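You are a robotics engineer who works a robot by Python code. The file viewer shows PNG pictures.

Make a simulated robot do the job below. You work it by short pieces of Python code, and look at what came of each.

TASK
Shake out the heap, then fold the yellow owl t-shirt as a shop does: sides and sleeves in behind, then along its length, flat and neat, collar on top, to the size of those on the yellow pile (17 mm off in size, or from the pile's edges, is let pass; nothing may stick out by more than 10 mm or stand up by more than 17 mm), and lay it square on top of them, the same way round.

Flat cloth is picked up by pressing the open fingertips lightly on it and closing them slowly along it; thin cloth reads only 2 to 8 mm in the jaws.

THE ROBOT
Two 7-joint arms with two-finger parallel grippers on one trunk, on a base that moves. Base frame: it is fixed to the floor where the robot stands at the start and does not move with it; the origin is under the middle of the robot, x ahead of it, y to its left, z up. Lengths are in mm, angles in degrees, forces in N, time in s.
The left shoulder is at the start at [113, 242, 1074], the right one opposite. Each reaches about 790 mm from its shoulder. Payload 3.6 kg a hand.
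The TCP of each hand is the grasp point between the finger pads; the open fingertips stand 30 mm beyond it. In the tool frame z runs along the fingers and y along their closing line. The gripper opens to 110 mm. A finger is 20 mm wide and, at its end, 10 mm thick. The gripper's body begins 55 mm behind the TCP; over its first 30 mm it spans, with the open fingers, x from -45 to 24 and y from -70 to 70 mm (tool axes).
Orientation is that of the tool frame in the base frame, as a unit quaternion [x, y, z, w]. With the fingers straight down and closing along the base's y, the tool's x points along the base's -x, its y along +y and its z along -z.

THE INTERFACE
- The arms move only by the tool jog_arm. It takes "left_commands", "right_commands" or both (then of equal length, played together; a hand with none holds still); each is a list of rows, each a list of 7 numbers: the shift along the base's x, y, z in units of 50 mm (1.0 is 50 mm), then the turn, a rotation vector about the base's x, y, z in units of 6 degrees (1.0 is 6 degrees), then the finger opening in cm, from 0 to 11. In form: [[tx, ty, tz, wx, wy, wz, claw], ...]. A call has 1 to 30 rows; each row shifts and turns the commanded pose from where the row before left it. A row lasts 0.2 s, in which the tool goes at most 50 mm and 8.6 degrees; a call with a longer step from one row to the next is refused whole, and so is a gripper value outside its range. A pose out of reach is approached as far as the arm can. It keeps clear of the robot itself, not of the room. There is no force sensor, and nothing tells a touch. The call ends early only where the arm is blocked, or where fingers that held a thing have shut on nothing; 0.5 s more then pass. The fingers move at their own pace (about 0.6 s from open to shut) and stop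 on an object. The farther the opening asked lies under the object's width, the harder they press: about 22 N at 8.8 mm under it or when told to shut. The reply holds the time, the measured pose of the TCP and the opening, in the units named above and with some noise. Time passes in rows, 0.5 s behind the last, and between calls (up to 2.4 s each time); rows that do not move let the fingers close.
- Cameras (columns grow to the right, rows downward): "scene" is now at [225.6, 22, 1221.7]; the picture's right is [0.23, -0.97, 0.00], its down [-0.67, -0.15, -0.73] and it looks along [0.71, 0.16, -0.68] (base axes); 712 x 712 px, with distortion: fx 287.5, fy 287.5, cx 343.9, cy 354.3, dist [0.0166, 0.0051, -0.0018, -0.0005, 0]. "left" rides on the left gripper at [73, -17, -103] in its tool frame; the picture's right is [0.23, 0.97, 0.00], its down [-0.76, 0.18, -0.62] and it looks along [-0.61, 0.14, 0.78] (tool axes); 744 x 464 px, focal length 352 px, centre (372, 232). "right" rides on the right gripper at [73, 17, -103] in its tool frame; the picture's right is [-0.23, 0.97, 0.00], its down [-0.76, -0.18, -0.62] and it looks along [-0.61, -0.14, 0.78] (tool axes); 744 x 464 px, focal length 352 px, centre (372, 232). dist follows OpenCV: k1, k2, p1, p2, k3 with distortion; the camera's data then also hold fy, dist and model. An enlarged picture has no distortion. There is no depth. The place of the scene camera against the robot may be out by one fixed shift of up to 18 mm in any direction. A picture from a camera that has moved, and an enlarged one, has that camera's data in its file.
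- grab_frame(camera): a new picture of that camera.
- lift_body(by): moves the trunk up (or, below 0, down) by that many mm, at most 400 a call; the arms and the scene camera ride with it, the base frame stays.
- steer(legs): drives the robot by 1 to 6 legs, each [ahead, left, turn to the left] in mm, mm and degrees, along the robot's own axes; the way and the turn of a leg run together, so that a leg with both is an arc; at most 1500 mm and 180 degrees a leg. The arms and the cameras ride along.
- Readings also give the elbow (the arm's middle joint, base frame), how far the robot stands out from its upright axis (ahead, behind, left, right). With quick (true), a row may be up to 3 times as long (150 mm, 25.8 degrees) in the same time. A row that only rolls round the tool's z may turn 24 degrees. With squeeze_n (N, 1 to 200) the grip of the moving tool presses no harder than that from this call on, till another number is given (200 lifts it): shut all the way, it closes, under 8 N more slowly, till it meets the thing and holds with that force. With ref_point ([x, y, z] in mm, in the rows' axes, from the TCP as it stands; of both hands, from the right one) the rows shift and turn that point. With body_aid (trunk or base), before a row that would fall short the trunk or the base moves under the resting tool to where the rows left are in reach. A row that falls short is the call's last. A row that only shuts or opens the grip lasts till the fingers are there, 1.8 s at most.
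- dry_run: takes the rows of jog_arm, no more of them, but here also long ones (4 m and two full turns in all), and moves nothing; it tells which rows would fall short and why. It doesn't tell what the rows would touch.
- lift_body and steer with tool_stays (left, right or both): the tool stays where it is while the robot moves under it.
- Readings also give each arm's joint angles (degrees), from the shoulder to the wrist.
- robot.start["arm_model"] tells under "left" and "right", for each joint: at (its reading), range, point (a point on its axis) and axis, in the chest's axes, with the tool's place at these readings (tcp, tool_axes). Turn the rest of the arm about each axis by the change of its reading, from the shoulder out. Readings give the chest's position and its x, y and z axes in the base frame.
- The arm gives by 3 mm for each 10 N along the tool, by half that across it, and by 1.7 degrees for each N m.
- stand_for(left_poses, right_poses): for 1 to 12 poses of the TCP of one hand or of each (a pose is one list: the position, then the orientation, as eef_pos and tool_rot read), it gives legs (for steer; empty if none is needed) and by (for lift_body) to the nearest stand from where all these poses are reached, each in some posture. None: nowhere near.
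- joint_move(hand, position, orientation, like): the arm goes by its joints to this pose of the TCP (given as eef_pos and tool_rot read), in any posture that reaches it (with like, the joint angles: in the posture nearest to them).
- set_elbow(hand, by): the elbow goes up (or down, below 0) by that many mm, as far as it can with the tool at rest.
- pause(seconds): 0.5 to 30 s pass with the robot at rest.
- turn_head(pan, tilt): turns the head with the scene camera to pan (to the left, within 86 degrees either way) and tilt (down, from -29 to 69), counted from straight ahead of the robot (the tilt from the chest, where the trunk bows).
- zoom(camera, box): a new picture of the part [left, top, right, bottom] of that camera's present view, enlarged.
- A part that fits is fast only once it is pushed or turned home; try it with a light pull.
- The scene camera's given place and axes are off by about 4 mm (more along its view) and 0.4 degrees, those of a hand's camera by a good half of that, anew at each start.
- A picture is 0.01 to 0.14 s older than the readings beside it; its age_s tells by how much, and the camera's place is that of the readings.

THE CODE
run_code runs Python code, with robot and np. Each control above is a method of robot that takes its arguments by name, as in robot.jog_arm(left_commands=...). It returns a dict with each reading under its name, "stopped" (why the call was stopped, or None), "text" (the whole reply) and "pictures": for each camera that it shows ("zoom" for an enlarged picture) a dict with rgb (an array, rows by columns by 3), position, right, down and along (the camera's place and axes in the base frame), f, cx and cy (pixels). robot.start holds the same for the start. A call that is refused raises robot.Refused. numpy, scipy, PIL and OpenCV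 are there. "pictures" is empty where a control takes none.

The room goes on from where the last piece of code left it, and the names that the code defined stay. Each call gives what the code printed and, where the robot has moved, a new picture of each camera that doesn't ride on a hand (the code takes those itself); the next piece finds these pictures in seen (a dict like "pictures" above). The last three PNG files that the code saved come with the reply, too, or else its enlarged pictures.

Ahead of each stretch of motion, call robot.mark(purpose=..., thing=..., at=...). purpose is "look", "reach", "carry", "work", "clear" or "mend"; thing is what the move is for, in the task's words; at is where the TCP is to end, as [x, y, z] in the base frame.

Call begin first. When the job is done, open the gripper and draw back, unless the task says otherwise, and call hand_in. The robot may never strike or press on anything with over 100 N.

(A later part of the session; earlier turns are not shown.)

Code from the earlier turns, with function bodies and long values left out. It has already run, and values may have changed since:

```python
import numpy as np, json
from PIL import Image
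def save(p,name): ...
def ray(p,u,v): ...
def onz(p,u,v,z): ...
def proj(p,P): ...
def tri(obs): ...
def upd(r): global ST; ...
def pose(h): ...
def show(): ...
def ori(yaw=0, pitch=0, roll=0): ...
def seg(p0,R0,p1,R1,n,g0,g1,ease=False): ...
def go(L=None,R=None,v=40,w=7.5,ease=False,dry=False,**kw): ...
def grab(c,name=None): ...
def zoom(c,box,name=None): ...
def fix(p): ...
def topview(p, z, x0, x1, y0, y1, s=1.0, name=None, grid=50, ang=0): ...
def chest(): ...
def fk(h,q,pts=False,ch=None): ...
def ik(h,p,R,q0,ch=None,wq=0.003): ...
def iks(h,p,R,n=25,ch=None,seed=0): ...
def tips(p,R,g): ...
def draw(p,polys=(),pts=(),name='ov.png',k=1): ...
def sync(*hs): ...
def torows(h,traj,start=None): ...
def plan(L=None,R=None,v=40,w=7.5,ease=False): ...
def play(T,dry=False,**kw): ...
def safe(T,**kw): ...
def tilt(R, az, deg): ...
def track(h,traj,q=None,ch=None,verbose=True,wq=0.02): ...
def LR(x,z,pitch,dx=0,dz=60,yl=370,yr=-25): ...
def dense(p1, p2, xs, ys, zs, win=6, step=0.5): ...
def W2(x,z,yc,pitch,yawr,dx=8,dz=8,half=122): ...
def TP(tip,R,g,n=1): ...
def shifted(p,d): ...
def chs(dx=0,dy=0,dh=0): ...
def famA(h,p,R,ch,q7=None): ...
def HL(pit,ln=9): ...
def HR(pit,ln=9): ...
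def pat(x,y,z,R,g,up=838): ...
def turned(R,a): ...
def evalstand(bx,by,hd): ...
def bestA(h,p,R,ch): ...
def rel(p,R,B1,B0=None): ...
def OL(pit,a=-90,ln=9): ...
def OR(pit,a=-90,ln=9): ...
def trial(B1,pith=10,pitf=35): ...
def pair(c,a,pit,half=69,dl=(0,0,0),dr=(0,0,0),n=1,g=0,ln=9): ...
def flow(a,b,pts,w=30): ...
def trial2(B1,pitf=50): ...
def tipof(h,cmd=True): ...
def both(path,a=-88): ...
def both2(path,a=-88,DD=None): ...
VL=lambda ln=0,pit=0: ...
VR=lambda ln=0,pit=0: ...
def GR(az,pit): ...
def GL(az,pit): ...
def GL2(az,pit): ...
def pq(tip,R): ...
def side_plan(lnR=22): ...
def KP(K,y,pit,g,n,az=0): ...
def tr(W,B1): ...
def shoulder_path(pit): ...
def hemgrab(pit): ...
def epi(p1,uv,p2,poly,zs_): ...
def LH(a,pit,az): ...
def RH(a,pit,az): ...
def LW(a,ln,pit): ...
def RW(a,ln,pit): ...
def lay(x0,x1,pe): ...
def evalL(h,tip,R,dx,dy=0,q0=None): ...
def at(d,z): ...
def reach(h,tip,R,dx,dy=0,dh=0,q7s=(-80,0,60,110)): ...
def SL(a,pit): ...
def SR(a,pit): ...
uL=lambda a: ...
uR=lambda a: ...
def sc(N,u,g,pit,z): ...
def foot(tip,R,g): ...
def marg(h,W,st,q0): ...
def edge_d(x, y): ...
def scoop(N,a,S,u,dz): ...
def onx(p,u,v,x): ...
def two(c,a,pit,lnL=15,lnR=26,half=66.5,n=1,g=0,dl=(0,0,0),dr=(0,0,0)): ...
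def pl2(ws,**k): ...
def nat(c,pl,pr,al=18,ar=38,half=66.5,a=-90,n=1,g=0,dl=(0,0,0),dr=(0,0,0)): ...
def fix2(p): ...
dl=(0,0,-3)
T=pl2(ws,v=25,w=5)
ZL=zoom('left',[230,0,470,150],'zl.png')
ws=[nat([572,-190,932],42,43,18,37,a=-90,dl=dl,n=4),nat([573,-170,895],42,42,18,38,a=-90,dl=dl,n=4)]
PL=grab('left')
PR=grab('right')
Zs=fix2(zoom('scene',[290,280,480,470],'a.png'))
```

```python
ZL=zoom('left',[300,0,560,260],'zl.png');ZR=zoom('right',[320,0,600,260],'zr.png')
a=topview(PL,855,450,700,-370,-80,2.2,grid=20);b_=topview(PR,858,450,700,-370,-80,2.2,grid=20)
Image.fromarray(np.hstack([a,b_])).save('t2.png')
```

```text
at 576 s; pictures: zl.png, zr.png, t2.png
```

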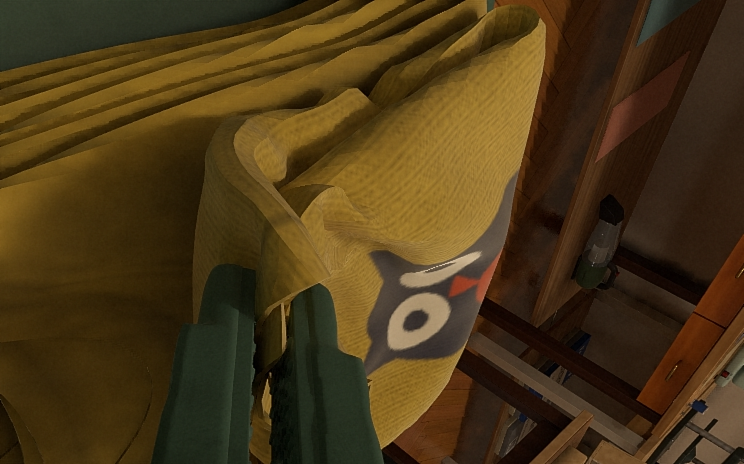

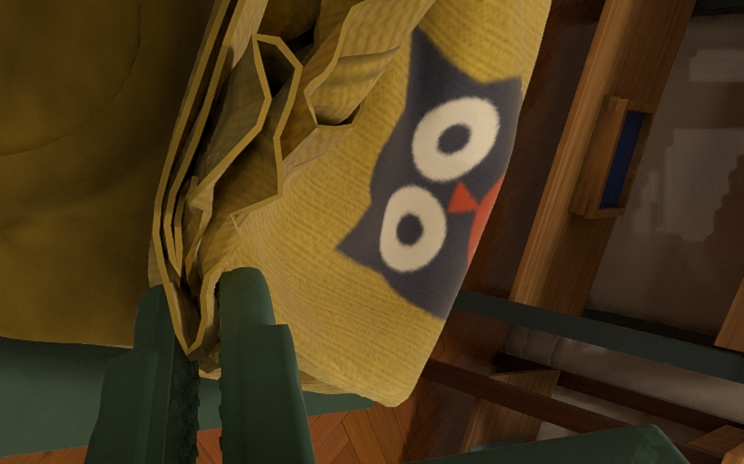

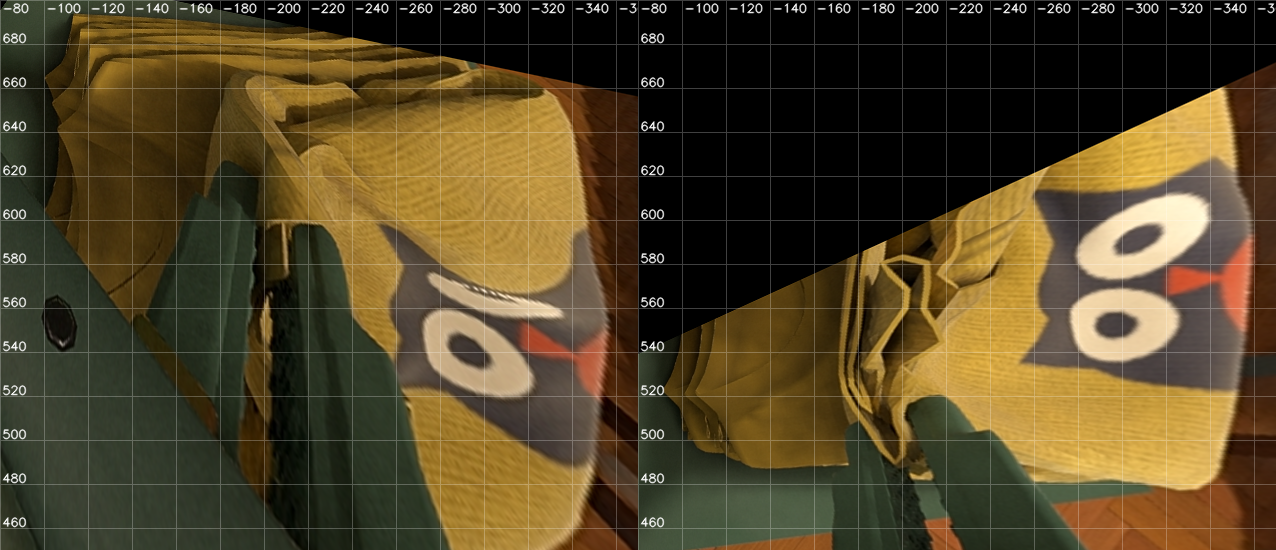

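```python
ZLs=shifted(ZL,np.array([-6,3,3.]));ZRs=shifted(ZR,np.array([-1,4,0.]))
for n,a,b_ in[('near pupil',(414,320),(408,229)),('far pupil',(437,268),(454,138)),('far ear',(371,251),(417,28)),('near ear',(368,376),(336,249)),('beak tip',(478,281),(477,207))]:
    print(n,tri([(ZLs,*a),(ZRs,*b_)]))
def onx(p,u,v,x):
    o,d=ray(p,u,v);return o+d*(x-o[0])/d[0]
for x in(655,660,665): print(x,[onx(ZLs,*q,x).round(0)[1:].tolist() for q in[(540,22),(500,6),(478,5),(355,90),(250,115),(320,185),(0,185),(380,60)]])
for x in(478,483,488): print(x,[onx(ZRs,*q,x).round(0)[1:].tolist() for q in[(398,406),(310,392),(140,345)]])
# pile's owl for comparison
print('pile eyes y -253, ear y -214, beak y -268')
```

```text
near pupil (array([ 548.8, -276. ,  867.5]), [0.8, 0.8])
far pupil (array([ 581.6, -273.8,  874.5]), [1.3, 1.3])
far ear (array([ 603.6, -239. ,  869.7]), [2.0, 2.0])
near ear (array([ 533.4, -246.1,  865.6]), [3.0, 3.0])
beak tip (array([ 564.4, -299.7,  878.9]), [0.7, 0.7])
655 [[-317.0, 863.0], [-319.0, 845.0], [-314.0, 839.0], [-234.0, 858.0], [-201.0, 849.0], [-191.0, 887.0], [-135.0, 837.0], [-254.0, 848.0]]
660 [[-303.0, 871.0], [-305.0, 854.0], [-300.0, 848.0], [-225.0, 865.0], [-195.0, 858.0], [-185.0, 893.0], [-132.0, 846.0], [-244.0, 857.0]]
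665 [[-289.0, 878.0], [-291.0, 862.0], [-287.0, 857.0], [-216.0, 873.0], [-188.0, 866.0], [-179.0, 899.0], [-130.0, 855.0], [-234.0, 865.0]]
478 [[-323.0, 863.0], [-270.0, 852.0], [-218.0, 801.0]]
483 [[-289.0, 881.0], [-242.0, 872.0], [-198.0, 828.0]]
488 [[-255.0, 900.0], [-215.0, 892.0], [-177.0, 854.0]]
pile eyes y -253, ear y -214, beak y -268
at 576 s; pictures: none, as the robot has not moved
```

```python
ws=[nat([574,-162,875],42,42,18,38,a=-90,dl=dl,n=2),nat([574,-159,859],42,42,18,38,a=-90,dl=dl,n=3)]
r=safe(pl2(ws,v=25,w=5));show()
PL=grab('left');PR=grab('right')
Image.fromarray(np.vstack([PL['rgb'],PR['rgb']])).save('hands.png')
ZL=zoom('left',[300,0,600,280],'zl.png');ZR=zoom('right',[320,0,620,280],'zr.png')
```

```text
dry: every row is in reach
left [ 646.8 -140.4  878.8] z [-0.21 -0.64 -0.74] y [-0.23 -0.71  0.67] w 6.8 elb [683.0, 267.0, 976.0] q [79.6, 44.6, -66.5, 109.7, -114.8, 69.6, 56.0]
right [ 494.6 -142.5  881.1] z [ 0.41 -0.53 -0.74] y [ 0.45 -0.59  0.67] w 8.4 elb [377.1, -286.1, 1173.1] q [126.8, -5.1, -113.1, 123.9, -147.1, 112.7, 20.0]
t 577.3 base [152.2, 100.7, -35.3] chest [231.7, 45.3, 1075.6] head [5.0, 48.0]
at 577 s; pictures: scene, hands.png, zl.png, zr.png
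```

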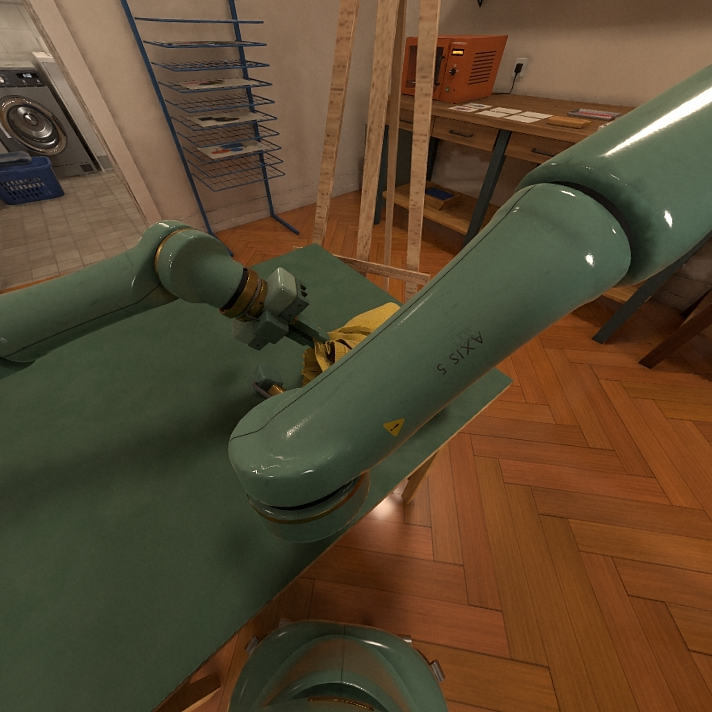

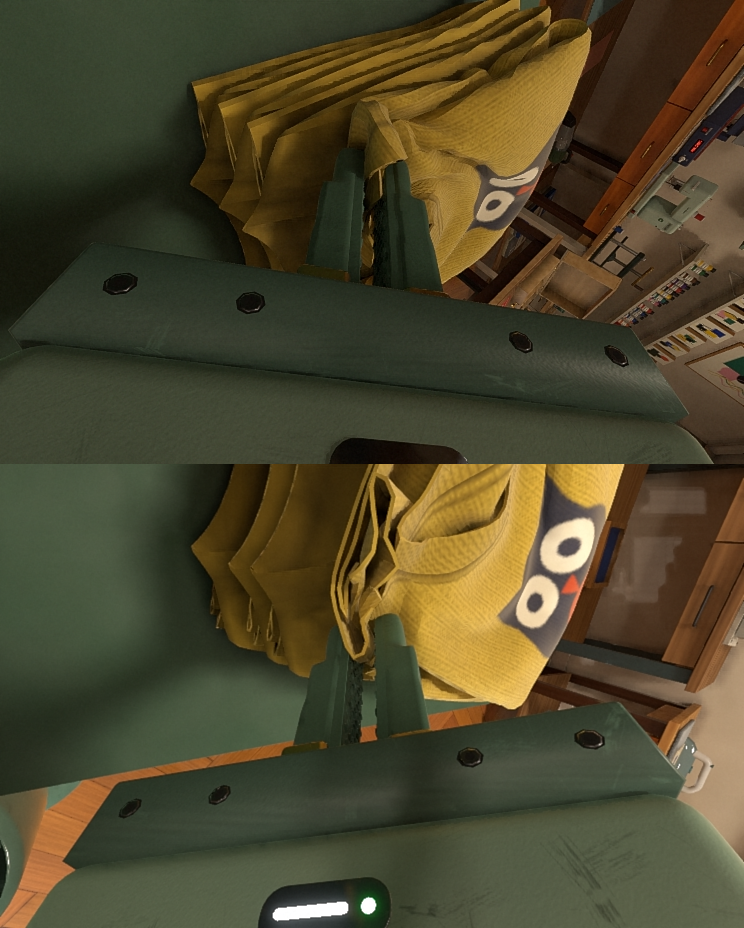

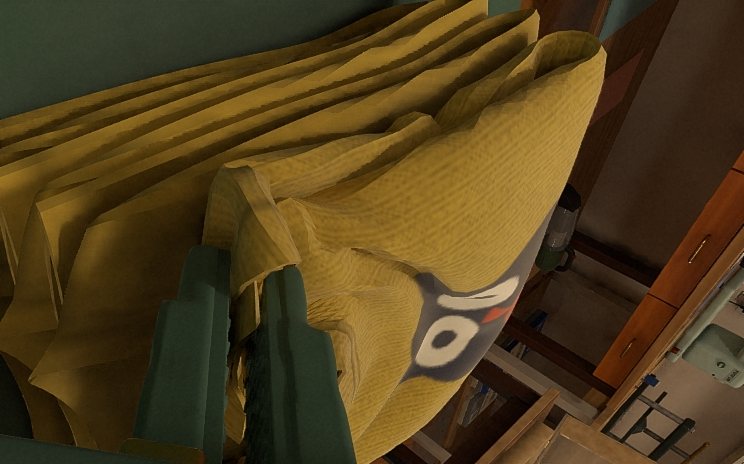

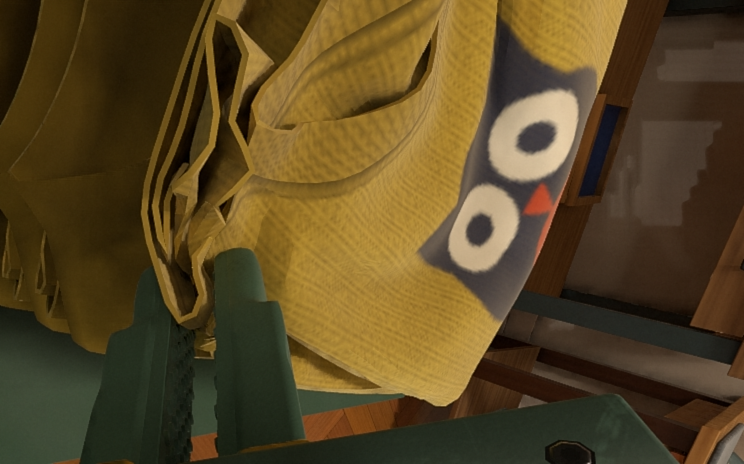

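```python
ZLs=shifted(ZL,np.array([-2,3,3.]));ZRs=shifted(ZR,np.array([-1,4,0.]))
for n,a,b_ in[('near pupil',(443,339),(479,229)),('far pupil',(480,297),(537,137)),('far ear',(415,273),(499,15)),('near ear',(401,383),(420,251)),('beak tip',(505,311),(552,209))]:
    print(n,tri([(ZLs,*a),(ZRs,*b_)]))
print('pile far tip',[onz(ZLs,30,381,z).round(0).tolist() for z in(832,838)],'pile far shoulder',[onz(ZLs,88,228,z).round(0).tolist() for z in(836,842)])
print('pile near tip',[onz(ZRs,12,174,z).round(0).tolist() for z in(832,838)])
for x in(655,660,665): print(x,[onx(ZLs,*q,x).round(0)[1:].tolist() for q in[(602,48),(565,31),(535,12),(430,118),(228,165),(285,200)]])
for x in(474,478,483): print(x,[onx(ZRs,*q,x).round(0)[1:].tolist() for q in[(450,404),(310,390)]])
Z2=fix2(zoom('scene',[300,285,420,405],'b.png'))
```

```text
near pupil (array([ 549.8, -269.7,  868.3]), [0.8, 0.8])
far pupil (array([ 582.5, -267.6,  877.6]), [0.7, 0.7])
far ear (array([ 607. , -232.9,  867.1]), [1.5, 1.5])
near ear (array([ 535.6, -245.6,  864.5]), [1.7, 1.7])
beak tip (array([ 564. , -289.8,  882.3]), [1.4, 1.4])
pile far tip [[618.0, -105.0, 832.0], [624.0, -104.0, 838.0]] pile far shoulder [[658.0, -131.0, 836.0], [662.0, -128.0, 842.0]]
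pile near tip [[521.0, -110.0, 832.0], [521.0, -108.0, 838.0]]
655 [[-325.0, 862.0], [-330.0, 845.0], [-339.0, 827.0], [-239.0, 853.0], [-176.0, 833.0], [-176.0, 856.0]]
660 [[-311.0, 867.0], [-316.0, 851.0], [-324.0, 834.0], [-230.0, 859.0], [-171.0, 840.0], [-171.0, 861.0]]
665 [[-297.0, 872.0], [-301.0, 857.0], [-309.0, 841.0], [-220.0, 864.0], [-165.0, 847.0], [-165.0, 866.0]]
474 [[-349.0, 850.0], [-244.0, 837.0]]
478 [[-322.0, 861.0], [-226.0, 850.0]]
483 [[-287.0, 875.0], [-203.0, 865.0]]
at 577 s; pictures: b.png
```

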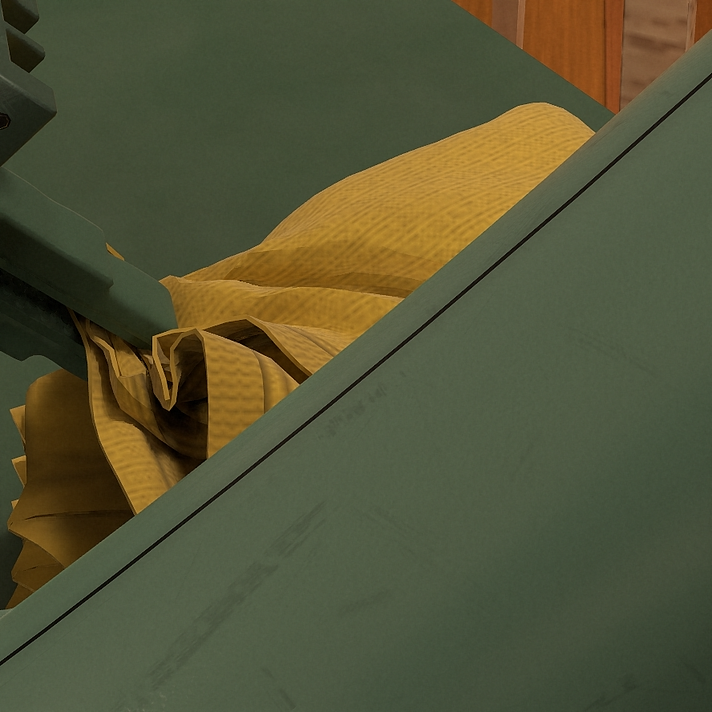

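```python
for a,b_ in[((602,45),(535,102)),((604,55),(555,106)),((590,35),(522,104))]:
    print(tri([(ZLs,*a),(Z2,*b_)]))
print('pile far tip',tri([(ZLs,30,381),(Z2,8,526)]),'pile far shoulder',tri([(ZLs,88,228),(Z2,36,380)]))
print('H far corner',tri([(ZLs,299,263),(Z2,110,246)]),'C far corner',tri([(ZLs,287,199),(Z2,162,279)]))
print('neckline',[onz(ZRs,432,60,z).round(0).tolist() for z in(862,868,874)])
print('near collar tip',[onz(ZRs,253,122,z).round(0).tolist() for z in(870,880,890)])
a=topview(ZRs,865,460,660,-350,-130,3,grid=20);Image.fromarray(a).save('t2.png')
```

```text
(array([ 663.1, -309.4,  869.6]), [2.9, 2.9])
(array([ 658.8, -313.9,  869.6]), [2.6, 2.6])
(array([ 666.2, -306.8,  866.6]), [3.9, 3.9])
pile far tip (array([ 621.7, -105.5,  835.7]), [1.0, 1.0]) pile far shoulder (array([ 661.2, -131.7,  841.6]), [2.9, 2.9])
H far corner (array([ 660.4, -159.1,  881.4]), [2.6, 2.6]) C far corner (array([ 660. , -174.2,  861.8]), [2.6, 2.6])
neckline [[587.0, -216.0, 862.0], [583.0, -207.0, 868.0], [579.0, -197.0, 874.0]]
near collar tip [[546.0, -144.0, 870.0], [543.0, -134.0, 880.0], [540.0, -125.0, 890.0]]
at 577 s; pictures: t2.png
```

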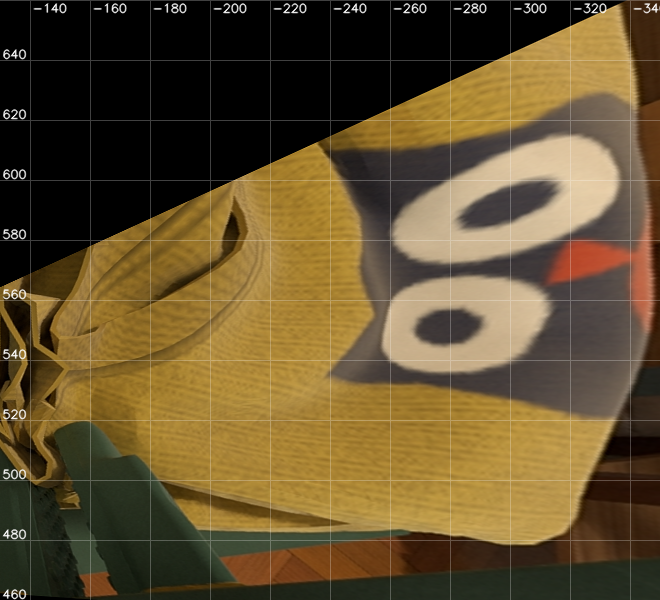

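```python
ws=[nat([574.5,-147,860],44,44,18,38,half=67,a=-90,dl=dl,n=5)]
r=safe(pl2(ws,v=25,w=5));show()
PL=grab('left');PR=grab('right')
ZL=zoom('left',[300,0,620,280],'zl.png');ZR=zoom('right',[320,0,640,280],'zr.png');Z2=fix2(zoom('scene',[300,285,420,405],'b.png'))
```

```text
dry: every row is in reach
left [ 647.8 -128.4  878.7] z [-0.22 -0.66 -0.72] y [-0.22 -0.69  0.7 ] w 6.8 elb [678.9, 284.0, 972.8] q [77.3, 47.4, -64.8, 111.6, -112.9, 67.5, 55.2]
right [ 493.4 -130.3  881.4] z [ 0.43 -0.55 -0.72] y [ 0.44 -0.57  0.69] w 8.4 elb [383.1, -269.1, 1174.0] q [127.4, -8.5, -113.0, 123.1, -147.4, 114.6, 21.4]
t 578.9 base [152.2, 100.7, -35.3] chest [231.7, 45.1, 1075.5] head [5.0, 48.0]
at 579 s; pictures: scene, zl.png, zr.png, b.png
```

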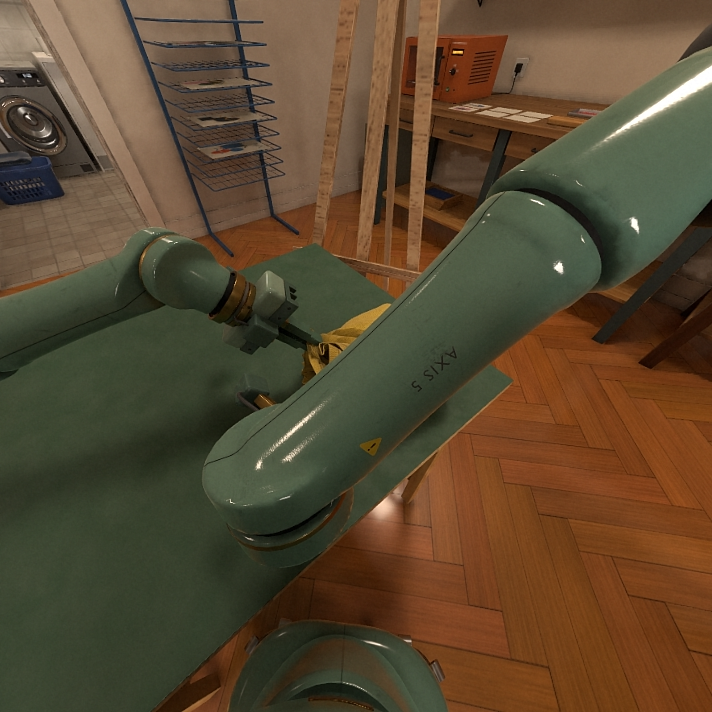

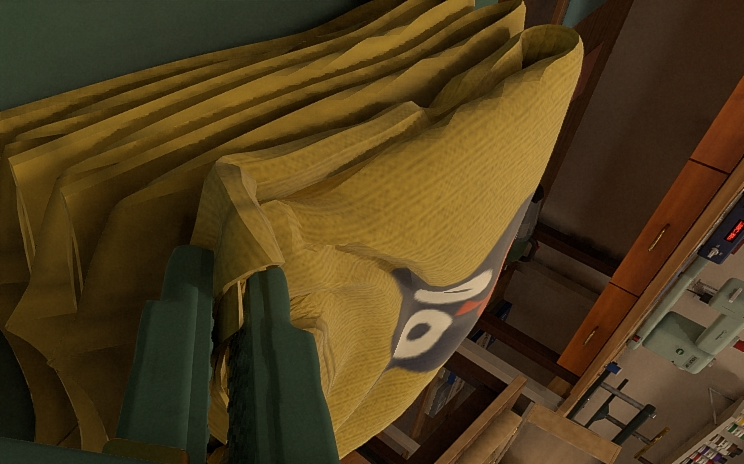

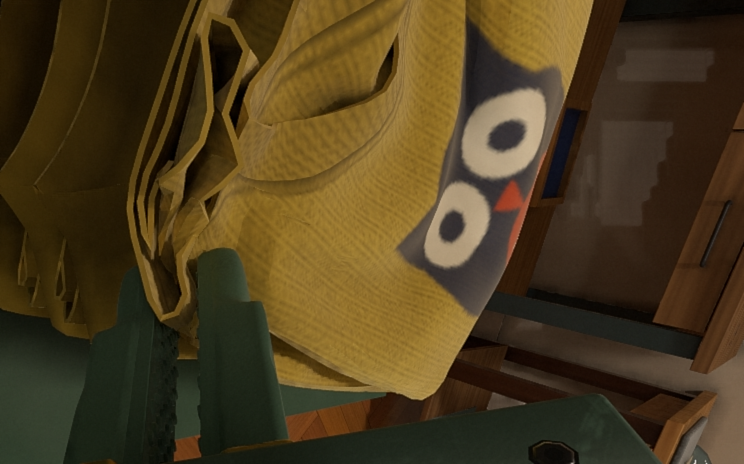

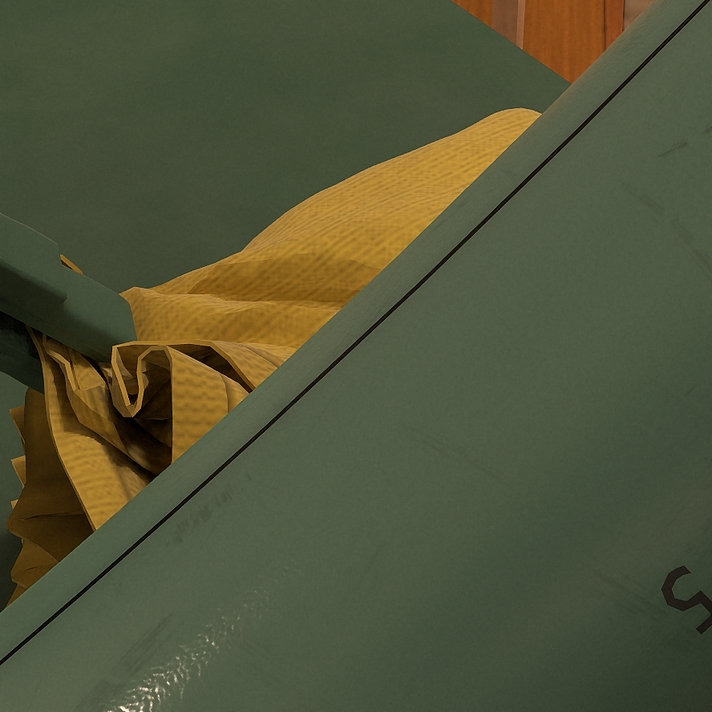

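```python
robot.mark(purpose='clear',thing='folded yellow owl t-shirt',at=[470,-150,960])
ws=[nat([574.5,-147,862],44,44,half=67,dl=dl,n=2,g=20),nat([572,-130,864],42,41,half=76,dl=dl,n=3,g=20),nat([570,-112,872],34,32,half=86,dl=dl,n=3,g=20),nat([570,-105,905],24,20,half=92,dl=dl,n=2,g=24)]
ws.append((TP([665,-130,935],OL(-12,-90,12),30,3),TP([470,-185,950],OR(-5,-80,14),30)))
T=pl2(ws,v=35,w=7);r=safe(T);show()
PL=grab('left');PR=grab('right')
Image.fromarray(np.vstack([PL['rgb'],PR['rgb']])).save('hands.png')
Zs=fix2(zoom('scene',[285,275,485,475],'a.png'))
```

```text
dry: right hand would fall short: row 5 (row 5: the arm would meet the robot's body; short by 7.0 mm and 1.0 degrees; another posture of the arm reaches the last pose; with body_aid the robot looks for a place from which the rows are in reach)
Traceback (most recent call last):
  File "code276", line 4, in <module>
    T=pl2(ws,v=35,w=7);r=safe(T);show()
                         ~~~~^^^
  File "code14", line 42, in safe
    if not play(T,dry=True): raise RuntimeError('dry run falls short')
                             ^^^^^^^^^^^^^^^^^^^^^^^^^^^^^^^^^^^^^^^^^
RuntimeError: dry run falls short
at 579 s; pictures: scene
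```

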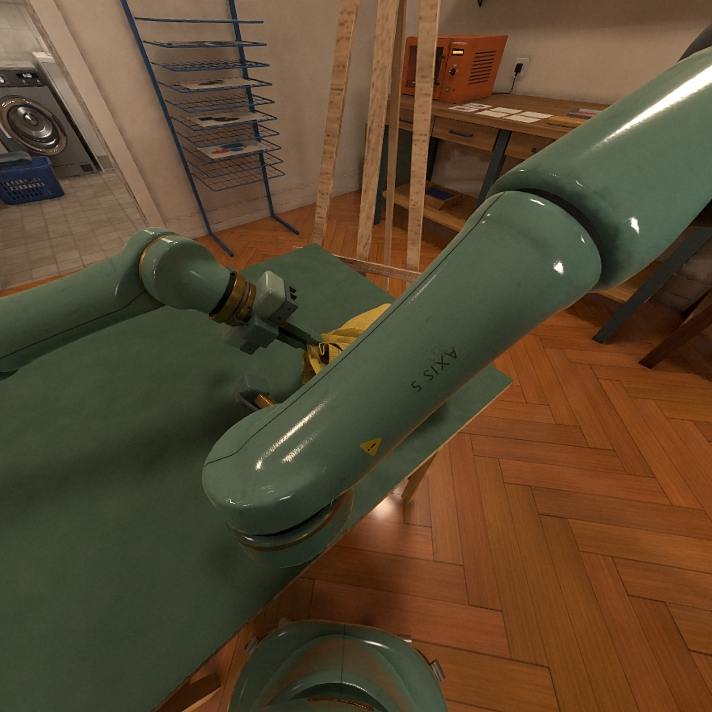

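```python
ws=[nat([574.5,-147,862],44,42,half=67,dl=dl,n=2,g=20),nat([572,-130,863],41,34,half=76,dl=dl,n=3,g=20),nat([570,-112,870],34,25,half=86,dl=dl,n=3,g=20),nat([570,-105,905],24,16,half=92,dl=dl,n=2,g=24)]
ws.append((TP([665,-130,935],OL(-12,-90,12),30,3),TP([470,-195,950],OR(-3,-80,14),30)))
T=pl2(ws,v=35,w=7);r=safe(T);show()
PL=grab('left');PR=grab('right')
Image.fromarray(np.vstack([PL['rgb'],PR['rgb']])).save('hands.png')
Zs=fix2(zoom('scene',[285,275,485,475],'a.png'))
```

```text
dry: every row is in reach
left [ 670.8 -124.3  964. ] z [-0.21 -0.21 -0.96] y [ 0.   -0.98  0.21] w 29.8 elb [697.0, 196.0, 1078.9] q [105.7, 33.8, -76.8, 91.8, -113.6, 110.4, 58.0]
right [ 461.1 -194.5  979.2] z [ 0.25 -0.01 -0.97] y [ 0.18 -0.98  0.05] w 30.4 elb [254.0, -433.0, 1130.9] q [117.0, 31.0, -82.3, 126.9, -120.7, 107.1, 17.0]
t 582.5 base [152.2, 100.7, -35.3] chest [231.9, 45.4, 1075.5] head [5.0, 48.0]
at 583 s; pictures: scene, hands.png, a.png
```

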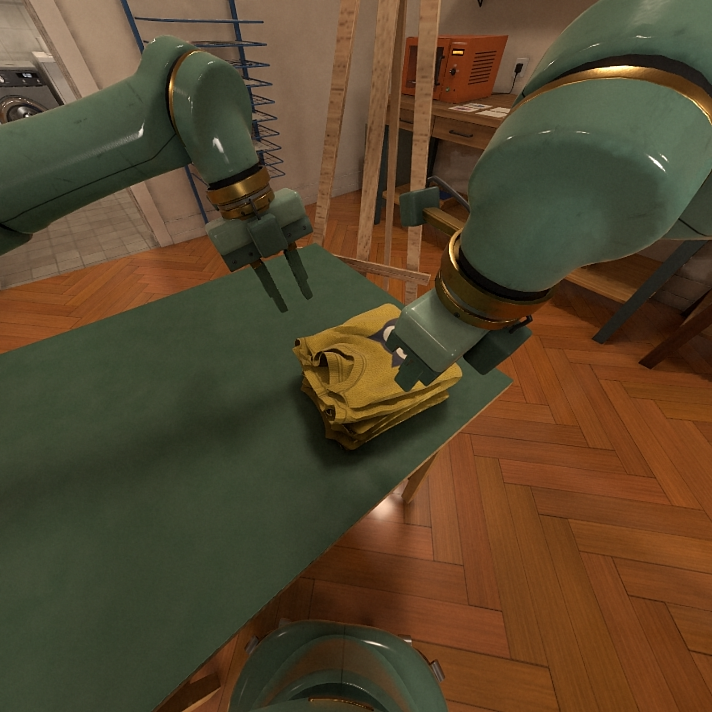

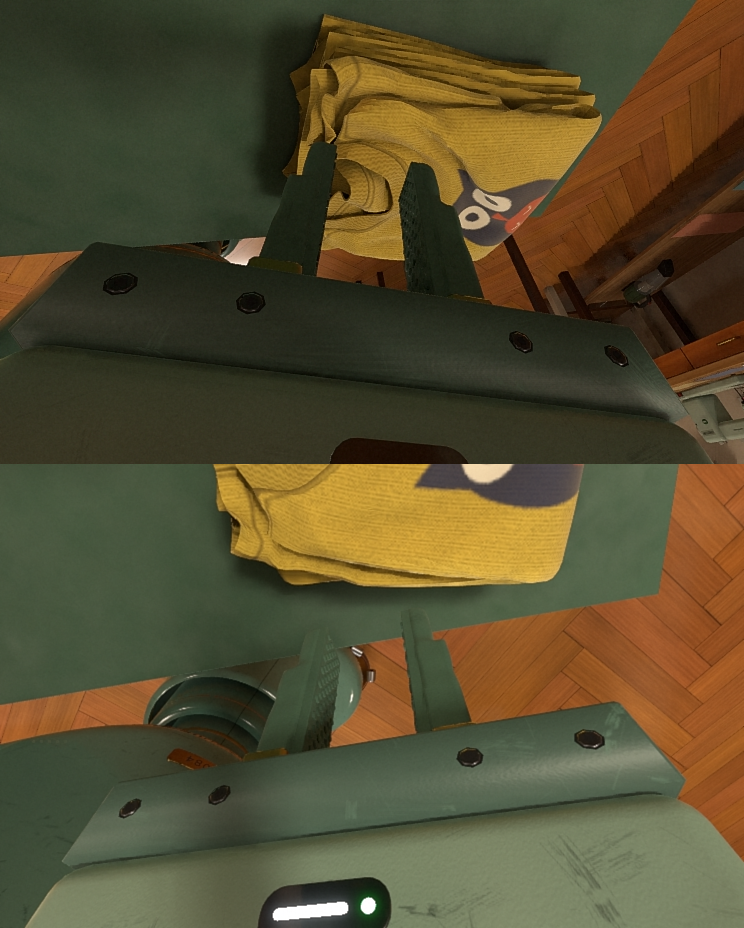

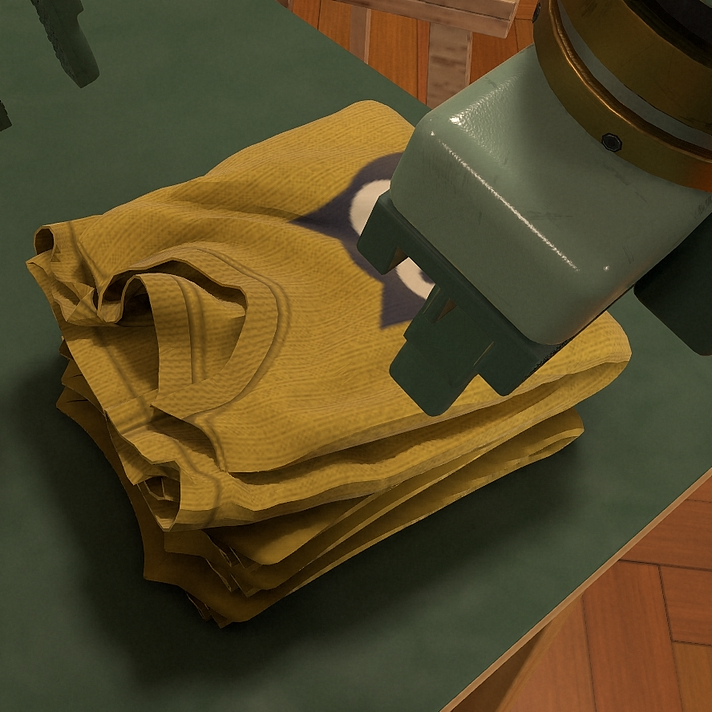

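```python
Z2=fix2(zoom('scene',[285,320,395,430],'b.png'));ZL=zoom('left',[270,10,620,270],'zl.png');ZR=zoom('right',[190,0,600,140],'zr.png')
ZLs=shifted(ZL,np.array([-2,3,3.]));ZRs=shifted(ZR,np.array([-1,4,0.]))
```

```text
at 583 s; pictures: b.png, zl.png, zr.png
```

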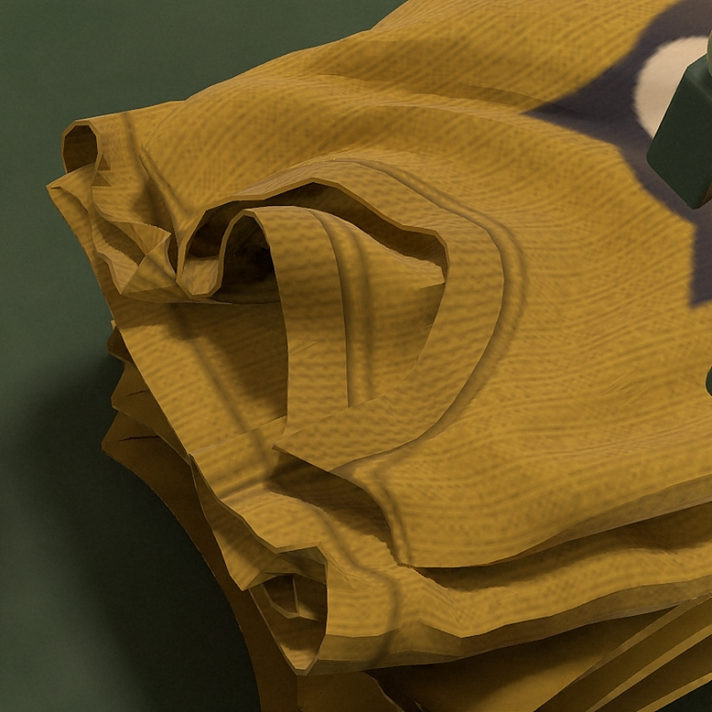

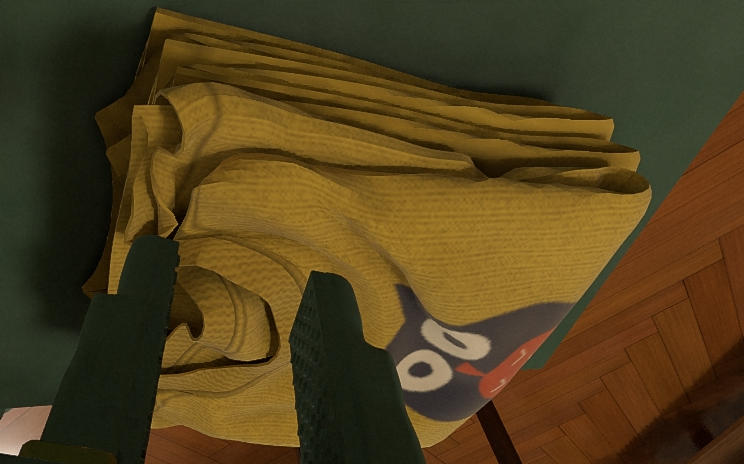

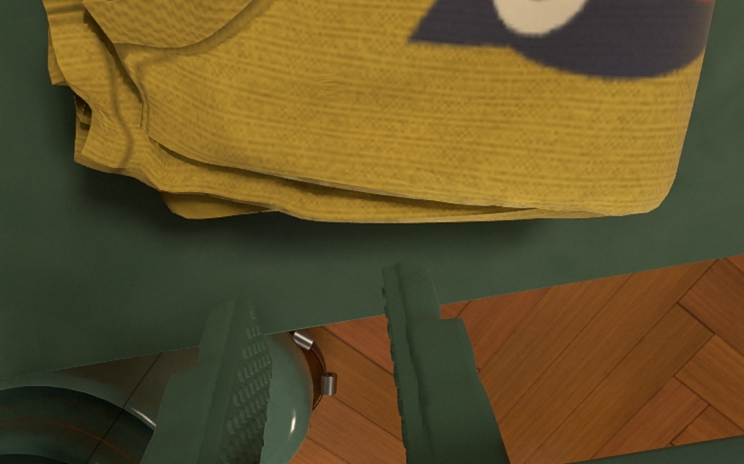

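```python
print('--right/scene')
for n,a,b_ in[('near collar tip',(83,5),(275,447)),('near neck end',(118,45),(330,470)),('near sh corner',(148,137),(400,565)),('H near corner low',(75,160),(303,673)),('H near corner top',(90,120),(320,548)),('H flap corner',(50,82),(240,587))]:
    print(n,tri([(ZRs,*a),(Z2,*b_)]))
print('near ear',tri([(ZRs,408,41),(Zs,381,329)]),'near fold corner',tri([(ZRs,660,208),(Zs,630,357)]))
print('--left/scene')
for n,a,b_ in[('H far crease top',(160,90),(78,121)),('H far front corner',(133,106),(48,188)),('far ear',(396,284),(523,113)),('neckline',(272,305),(440,235)),('back band top',(185,266),(248,208)),('H flap peak',(176,222),(170,232)),('C far sh',(200,185),(143,150))]:
    print(n,tri([(ZLs,*a),(Z2,*b_)]))
print('far fold corner',tri([(ZLs,648,182),(Zs,372,102)]))
a=topview(Zs,868,450,700,-350,-70,2.4,grid=20);b_=topview(ZLs,868,450,700,-350,-70,2.4,grid=20)
Image.fromarray(np.hstack([a,b_])).save('t2.png')
```

```text
--right/scene
near collar tip (array([ 548.6, -118.8,  872.6]), [1.8, 1.8])
near neck end (array([ 538.2, -126.8,  871.1]), [2.0, 2.0])
near sh corner (array([ 512.5, -129.9,  866.2]), [2.8, 2.8])
H near corner low (array([ 505.7, -101.7,  857.8]), [1.7, 1.7])
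H near corner top (array([ 518.5, -114.8,  876.1]), [3.2, 3.2])
H flap corner (array([529.6, -99.3, 859.2]), [1.4, 1.4])
near ear (array([ 533.2, -216.4,  877.3]), [0.5, 0.5]) near fold corner (array([ 479.1, -308.7,  859. ]), [0.3, 0.3])
--left/scene
H far crease top (array([ 671.5, -119.1,  863.7]), [5.4, 5.4])
H far front corner (array([ 661.9, -109. ,  855.1]), [1.7, 1.7])
far ear (array([ 610.3, -219.6,  870. ]), [1.9, 1.9])
neckline (array([ 588.4, -177.4,  865. ]), [6.2, 6.2])
back band top (array([ 613.2, -136.8,  873.6]), [7.5, 7.5])
H flap peak (array([ 625.8, -127. ,  862.8]), [1.6, 1.6])
C far sh (array([ 647. , -130.8,  870.9]), [1.4, 1.4])
far fold corner (array([ 664.9, -307. ,  865.2]), [3.8, 3.8])
at 583 s; pictures: t2.png
```

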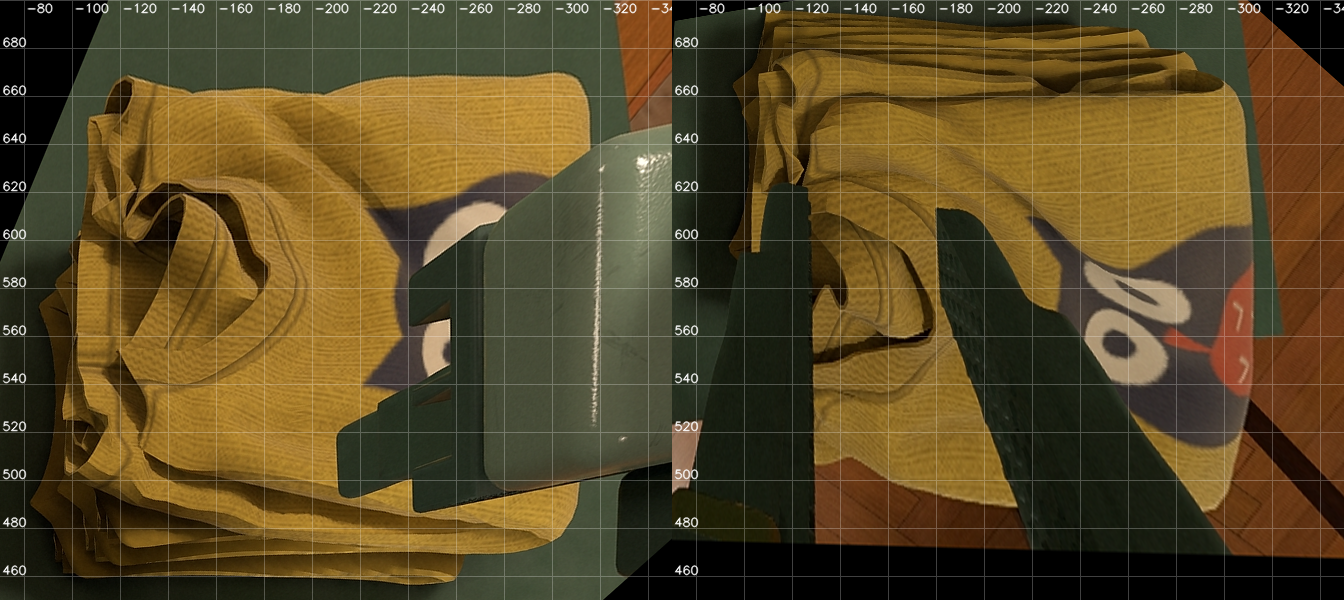

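```python
robot.mark(purpose='reach',thing='shoulders of the folded t-shirt',at=[508,-141,890])
aRn,aLn=-14,-168
Rr=RH(aRn,14,aRn);Rl=LH(aLn,14,aLn)
T=plan(L=[TP([650,-146,902],Rl,34)],R=[TP([510,-143,902],Rr,34)],v=35,w=8,ease=True)
r=safe(T);show()
PL=grab('left');PR=grab('right')
Image.fromarray(np.vstack([PL['rgb'],PR['rgb']])).save('hands.png')
ZLo,ZRo,Z2o=ZLs,ZRs,Z2
ZL=zoom('left',[200,0,540,212],'zl.png');ZR=zoom('right',[200,0,540,212],'zr.png')
```

```text
dry: every row is in reach
left [ 656.8 -145.5  931.5] z [-0.24 -0.05 -0.97] y [-0.95 -0.2   0.24] w 32.5 elb [688.8, 153.1, 1096.0] q [110.3, 26.0, -89.0, 83.9, -107.5, 109.0, -19.3]
right [ 501.2 -140.1  930.6] z [ 0.24 -0.06 -0.97] y [ 0.94 -0.23  0.24] w 33.2 elb [317.9, -380.9, 1151.0] q [121.0, 15.7, -95.5, 119.5, -120.3, 95.4, -35.6]
t 585.5 base [152.2, 100.7, -35.3] chest [231.8, 45.2, 1075.5] head [5.0, 48.0]
at 586 s; pictures: scene, hands.png, zl.png, zr.png
```

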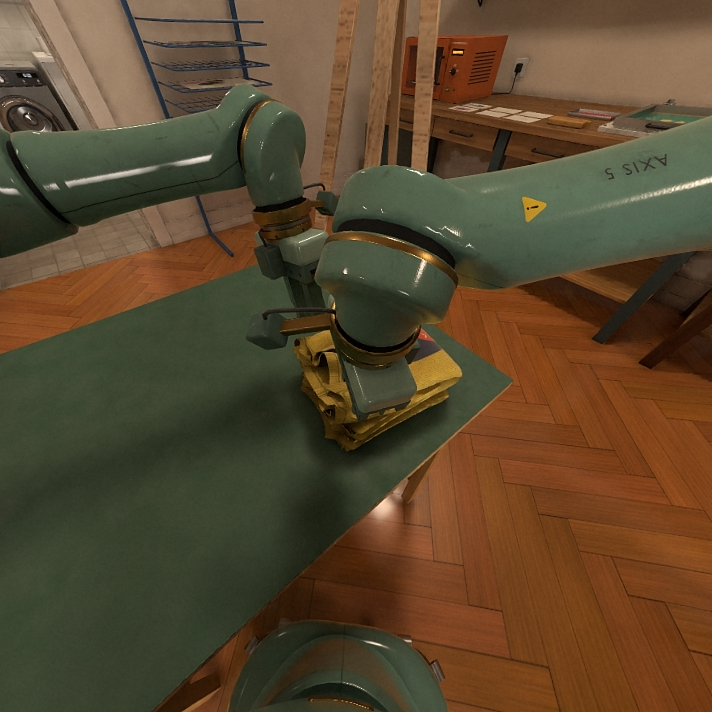

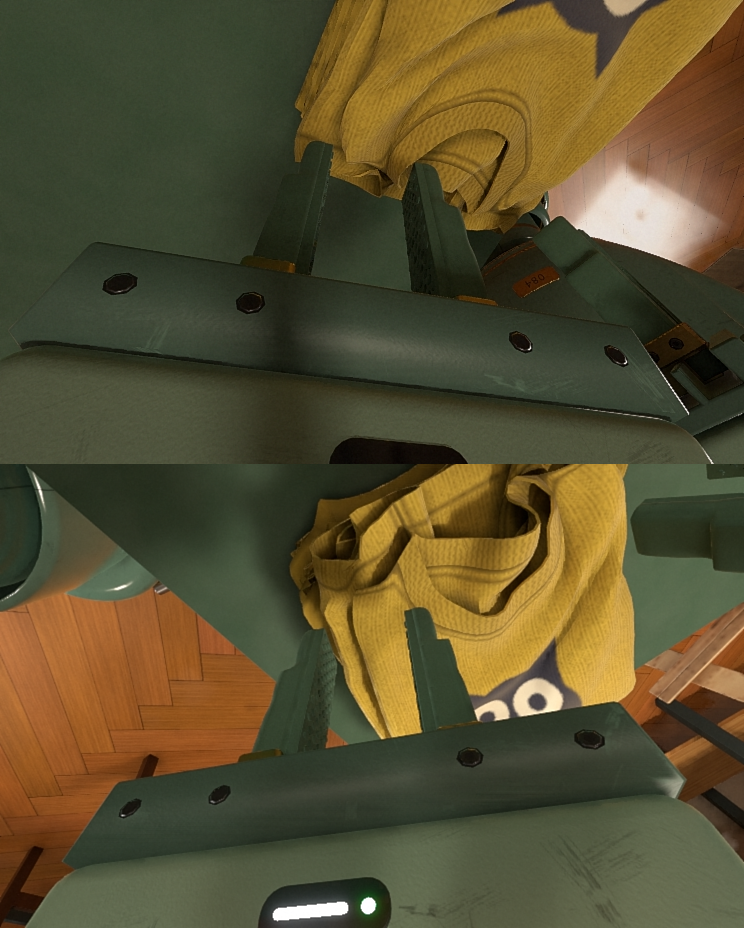

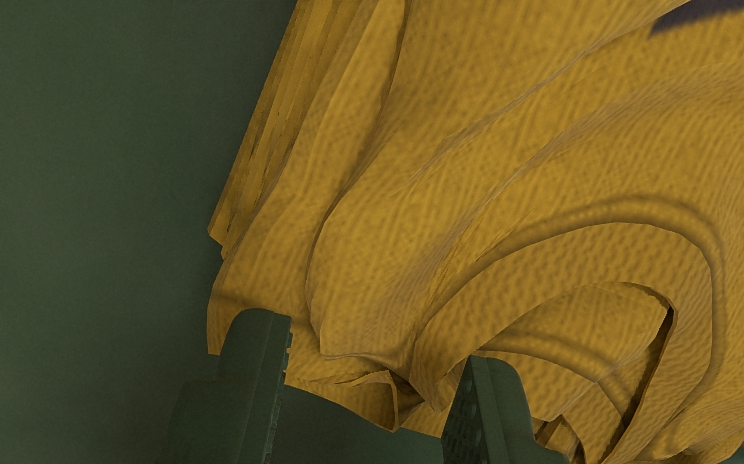

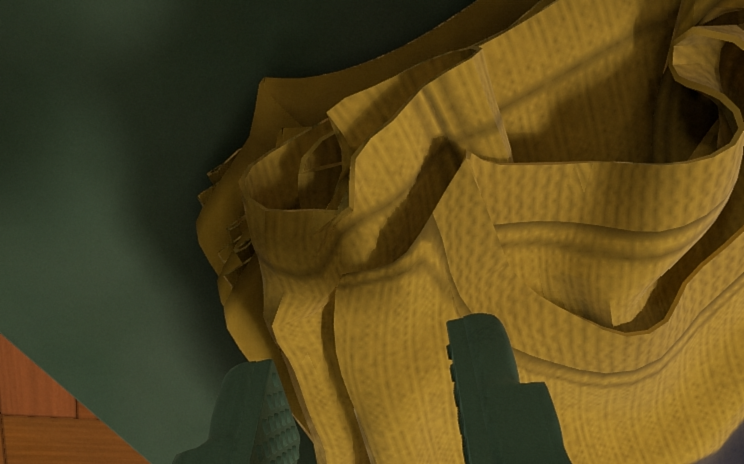

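```python
ZLs=shifted(ZL,np.array([-2,3,3.]));ZRs=shifted(ZR,np.array([-1,4,0.]))
print('near (right now + right before)')
for n,a,b_ in[('tip',(468,153),(83,5)),('neck end',(431,218),(118,45)),('sh corner',(335,288),(148,137)),('H kink',(272,330),(160,190)),('H corner',(240,180),(75,160))]:
    print(n,tri([(ZRs,*a),(ZRo,*b_)]))
print('far (left now + left before)')
for n,a,b_ in[('sh corner',(321,355),(198,186)),('H flap peak',(388,371),(176,222)),('neckline',(672,308),(270,305)),('H crease corner',(208,353),(160,92))]:
    print(n,tri([(ZLs,*a),(ZLo,*b_)]))
print('far tip',tri([(ZLs,440,410),(Z2o,190,293)]))
zs=np.arange(848,892,1.)
D=dense(ZRs,ZRo,[490,500,510,520,530,540],[-140,-155,-170],zs,win=5);print(D[:,:,1].T);print(D[:,:,0].round(2).T)
D=dense(ZLs,ZLo,[620,630,640,650,658,666],[-140,-155,-170,-185],zs,win=5);print(D[:,:,1].T);print(D[:,:,0].round(2).T)
a=topview(ZRs,866,470,570,-190,-90,4.5,grid=10);b_=topview(ZLs,866,590,690,-190,-90,4.5,grid=10)
Image.fromarray(np.hstack([a,b_])).save('t2.png')
```

```text
near (right now + right before)
tip (array([ 547.9, -119.6,  871.9]), [0.6, 0.6])
neck end (array([ 536.5, -127.9,  870.3]), [0.1, 0.1])
sh corner (array([ 510.7, -131.8,  865.9]), [0.3, 0.3])
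H kink (array([ 493.6, -132.9,  864.8]), [0.1, 0.1])
H corner (array([ 504.7, -103.3,  858.7]), [0.3, 0.3])
far (left now + left before)
sh corner (array([ 645.6, -129.5,  868.2]), [0.5, 0.5])
H flap peak (array([ 622.9, -126.2,  858.4]), [0.0, 0.0])
neckline (array([ 575.3, -172.7,  865.7]), [11.8, 11.8])
H crease corner (array([ 668.3, -115.2,  855.2]), [0.5, 0.5])
far tip (array([ 605.6, -123. ,  864.2]), [1.0, 1.0])
[[858. 862. 867. 871. 872. 871.]
 [858. 868. 873. 865. 862. 871.]
 [857. 868. 874. 881. 880. 875.]]
[[0.76 0.65 0.7  0.38 0.52 0.61]
 [0.78 0.84 0.45 0.41 0.17 0.17]
 [0.65 0.72 0.56 0.46 0.22 0.31]]
[[869. 864. 866. 858. 860. 862.]
 [871. 858. 869. 885. 860. 858.]
 [866. 863. 861. 857. 858. 855.]
 [865. 872. 864. 858. 859. 856.]]
[[0.41 0.53 0.25 0.44 0.43 0.38]
 [0.37 0.32 0.36 0.32 0.56 0.48]
 [0.48 0.31 0.23 0.49 0.68 0.57]
 [0.35 0.33 0.18 0.65 0.71 0.37]]
at 586 s; pictures: t2.png
```

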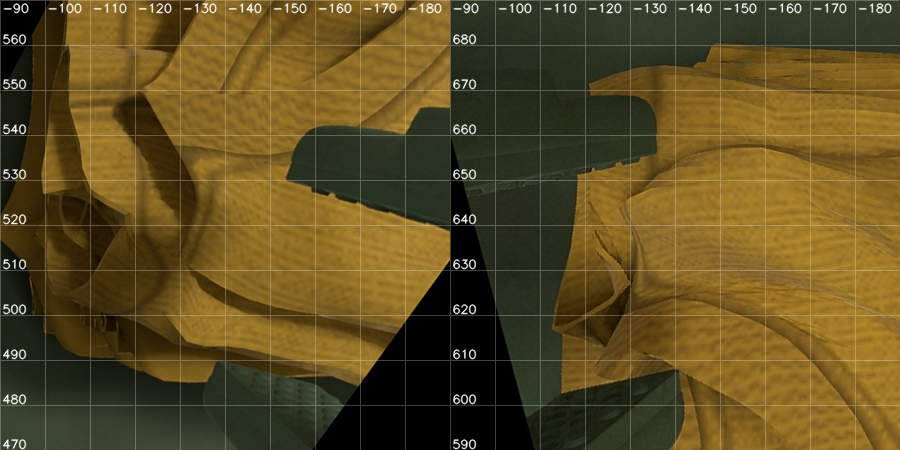

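```python
uRn=uL(aRn);uLn=uL(aLn)
NRn=np.array([523,-156,0.]);NLn=np.array([638,-155,0.])   # inner finger edges (told)
def cen(N,u,g,z): q=N-u*g/2*np.cos(np.radians(14));q[2]=z;return q
T=plan(L=[TP(cen(NLn,uLn,28,875),Rl,28,2),TP(cen(NLn,uLn,28,857.5),Rl,28,3),TP(cen(NLn,uLn,10,857.5),Rl,10,5),TP(cen(NLn,uLn,7,858),Rl,0,2),(None,None,0,1),TP(cen(NLn,uLn,7,870),Rl,0,2)],
       R=[TP(cen(NRn,uRn,28,882),Rr,28),TP(cen(NRn,uRn,28,862.5),Rr,28),TP(cen(NRn,uRn,10,862.5),Rr,10),TP(cen(NRn,uRn,7,863),Rr,0),(None,None,0,1),TP(cen(NRn,uRn,7,875),Rr,0)],v=30)
r=safe(T);show()
PL=grab('left');PR=grab('right')
ZL=zoom('left',[220,20,560,232],'zl.png');ZR=zoom('right',[220,0,620,250],'zr.png')
```

```text
dry: every row is in reach
left [ 648.4 -154.2  899.3] z [-0.24 -0.05 -0.97] y [-0.95 -0.2   0.24] w 5.6 elb [687.1, 145.1, 1078.0] q [106.6, 24.5, -89.6, 83.8, -108.7, 105.4, -16.9]
right [ 511.1 -153.4  903.4] z [ 0.23 -0.06 -0.97] y [ 0.94 -0.23  0.24] w 3.7 elb [318.1, -386.7, 1130.1] q [117.1, 16.6, -97.9, 117.9, -124.1, 93.7, -36.9]
t 594.3 base [152.2, 100.7, -35.3] chest [231.5, 45.3, 1076.1] head [5.0, 48.0]
at 594 s; pictures: scene, zl.png, zr.png
```

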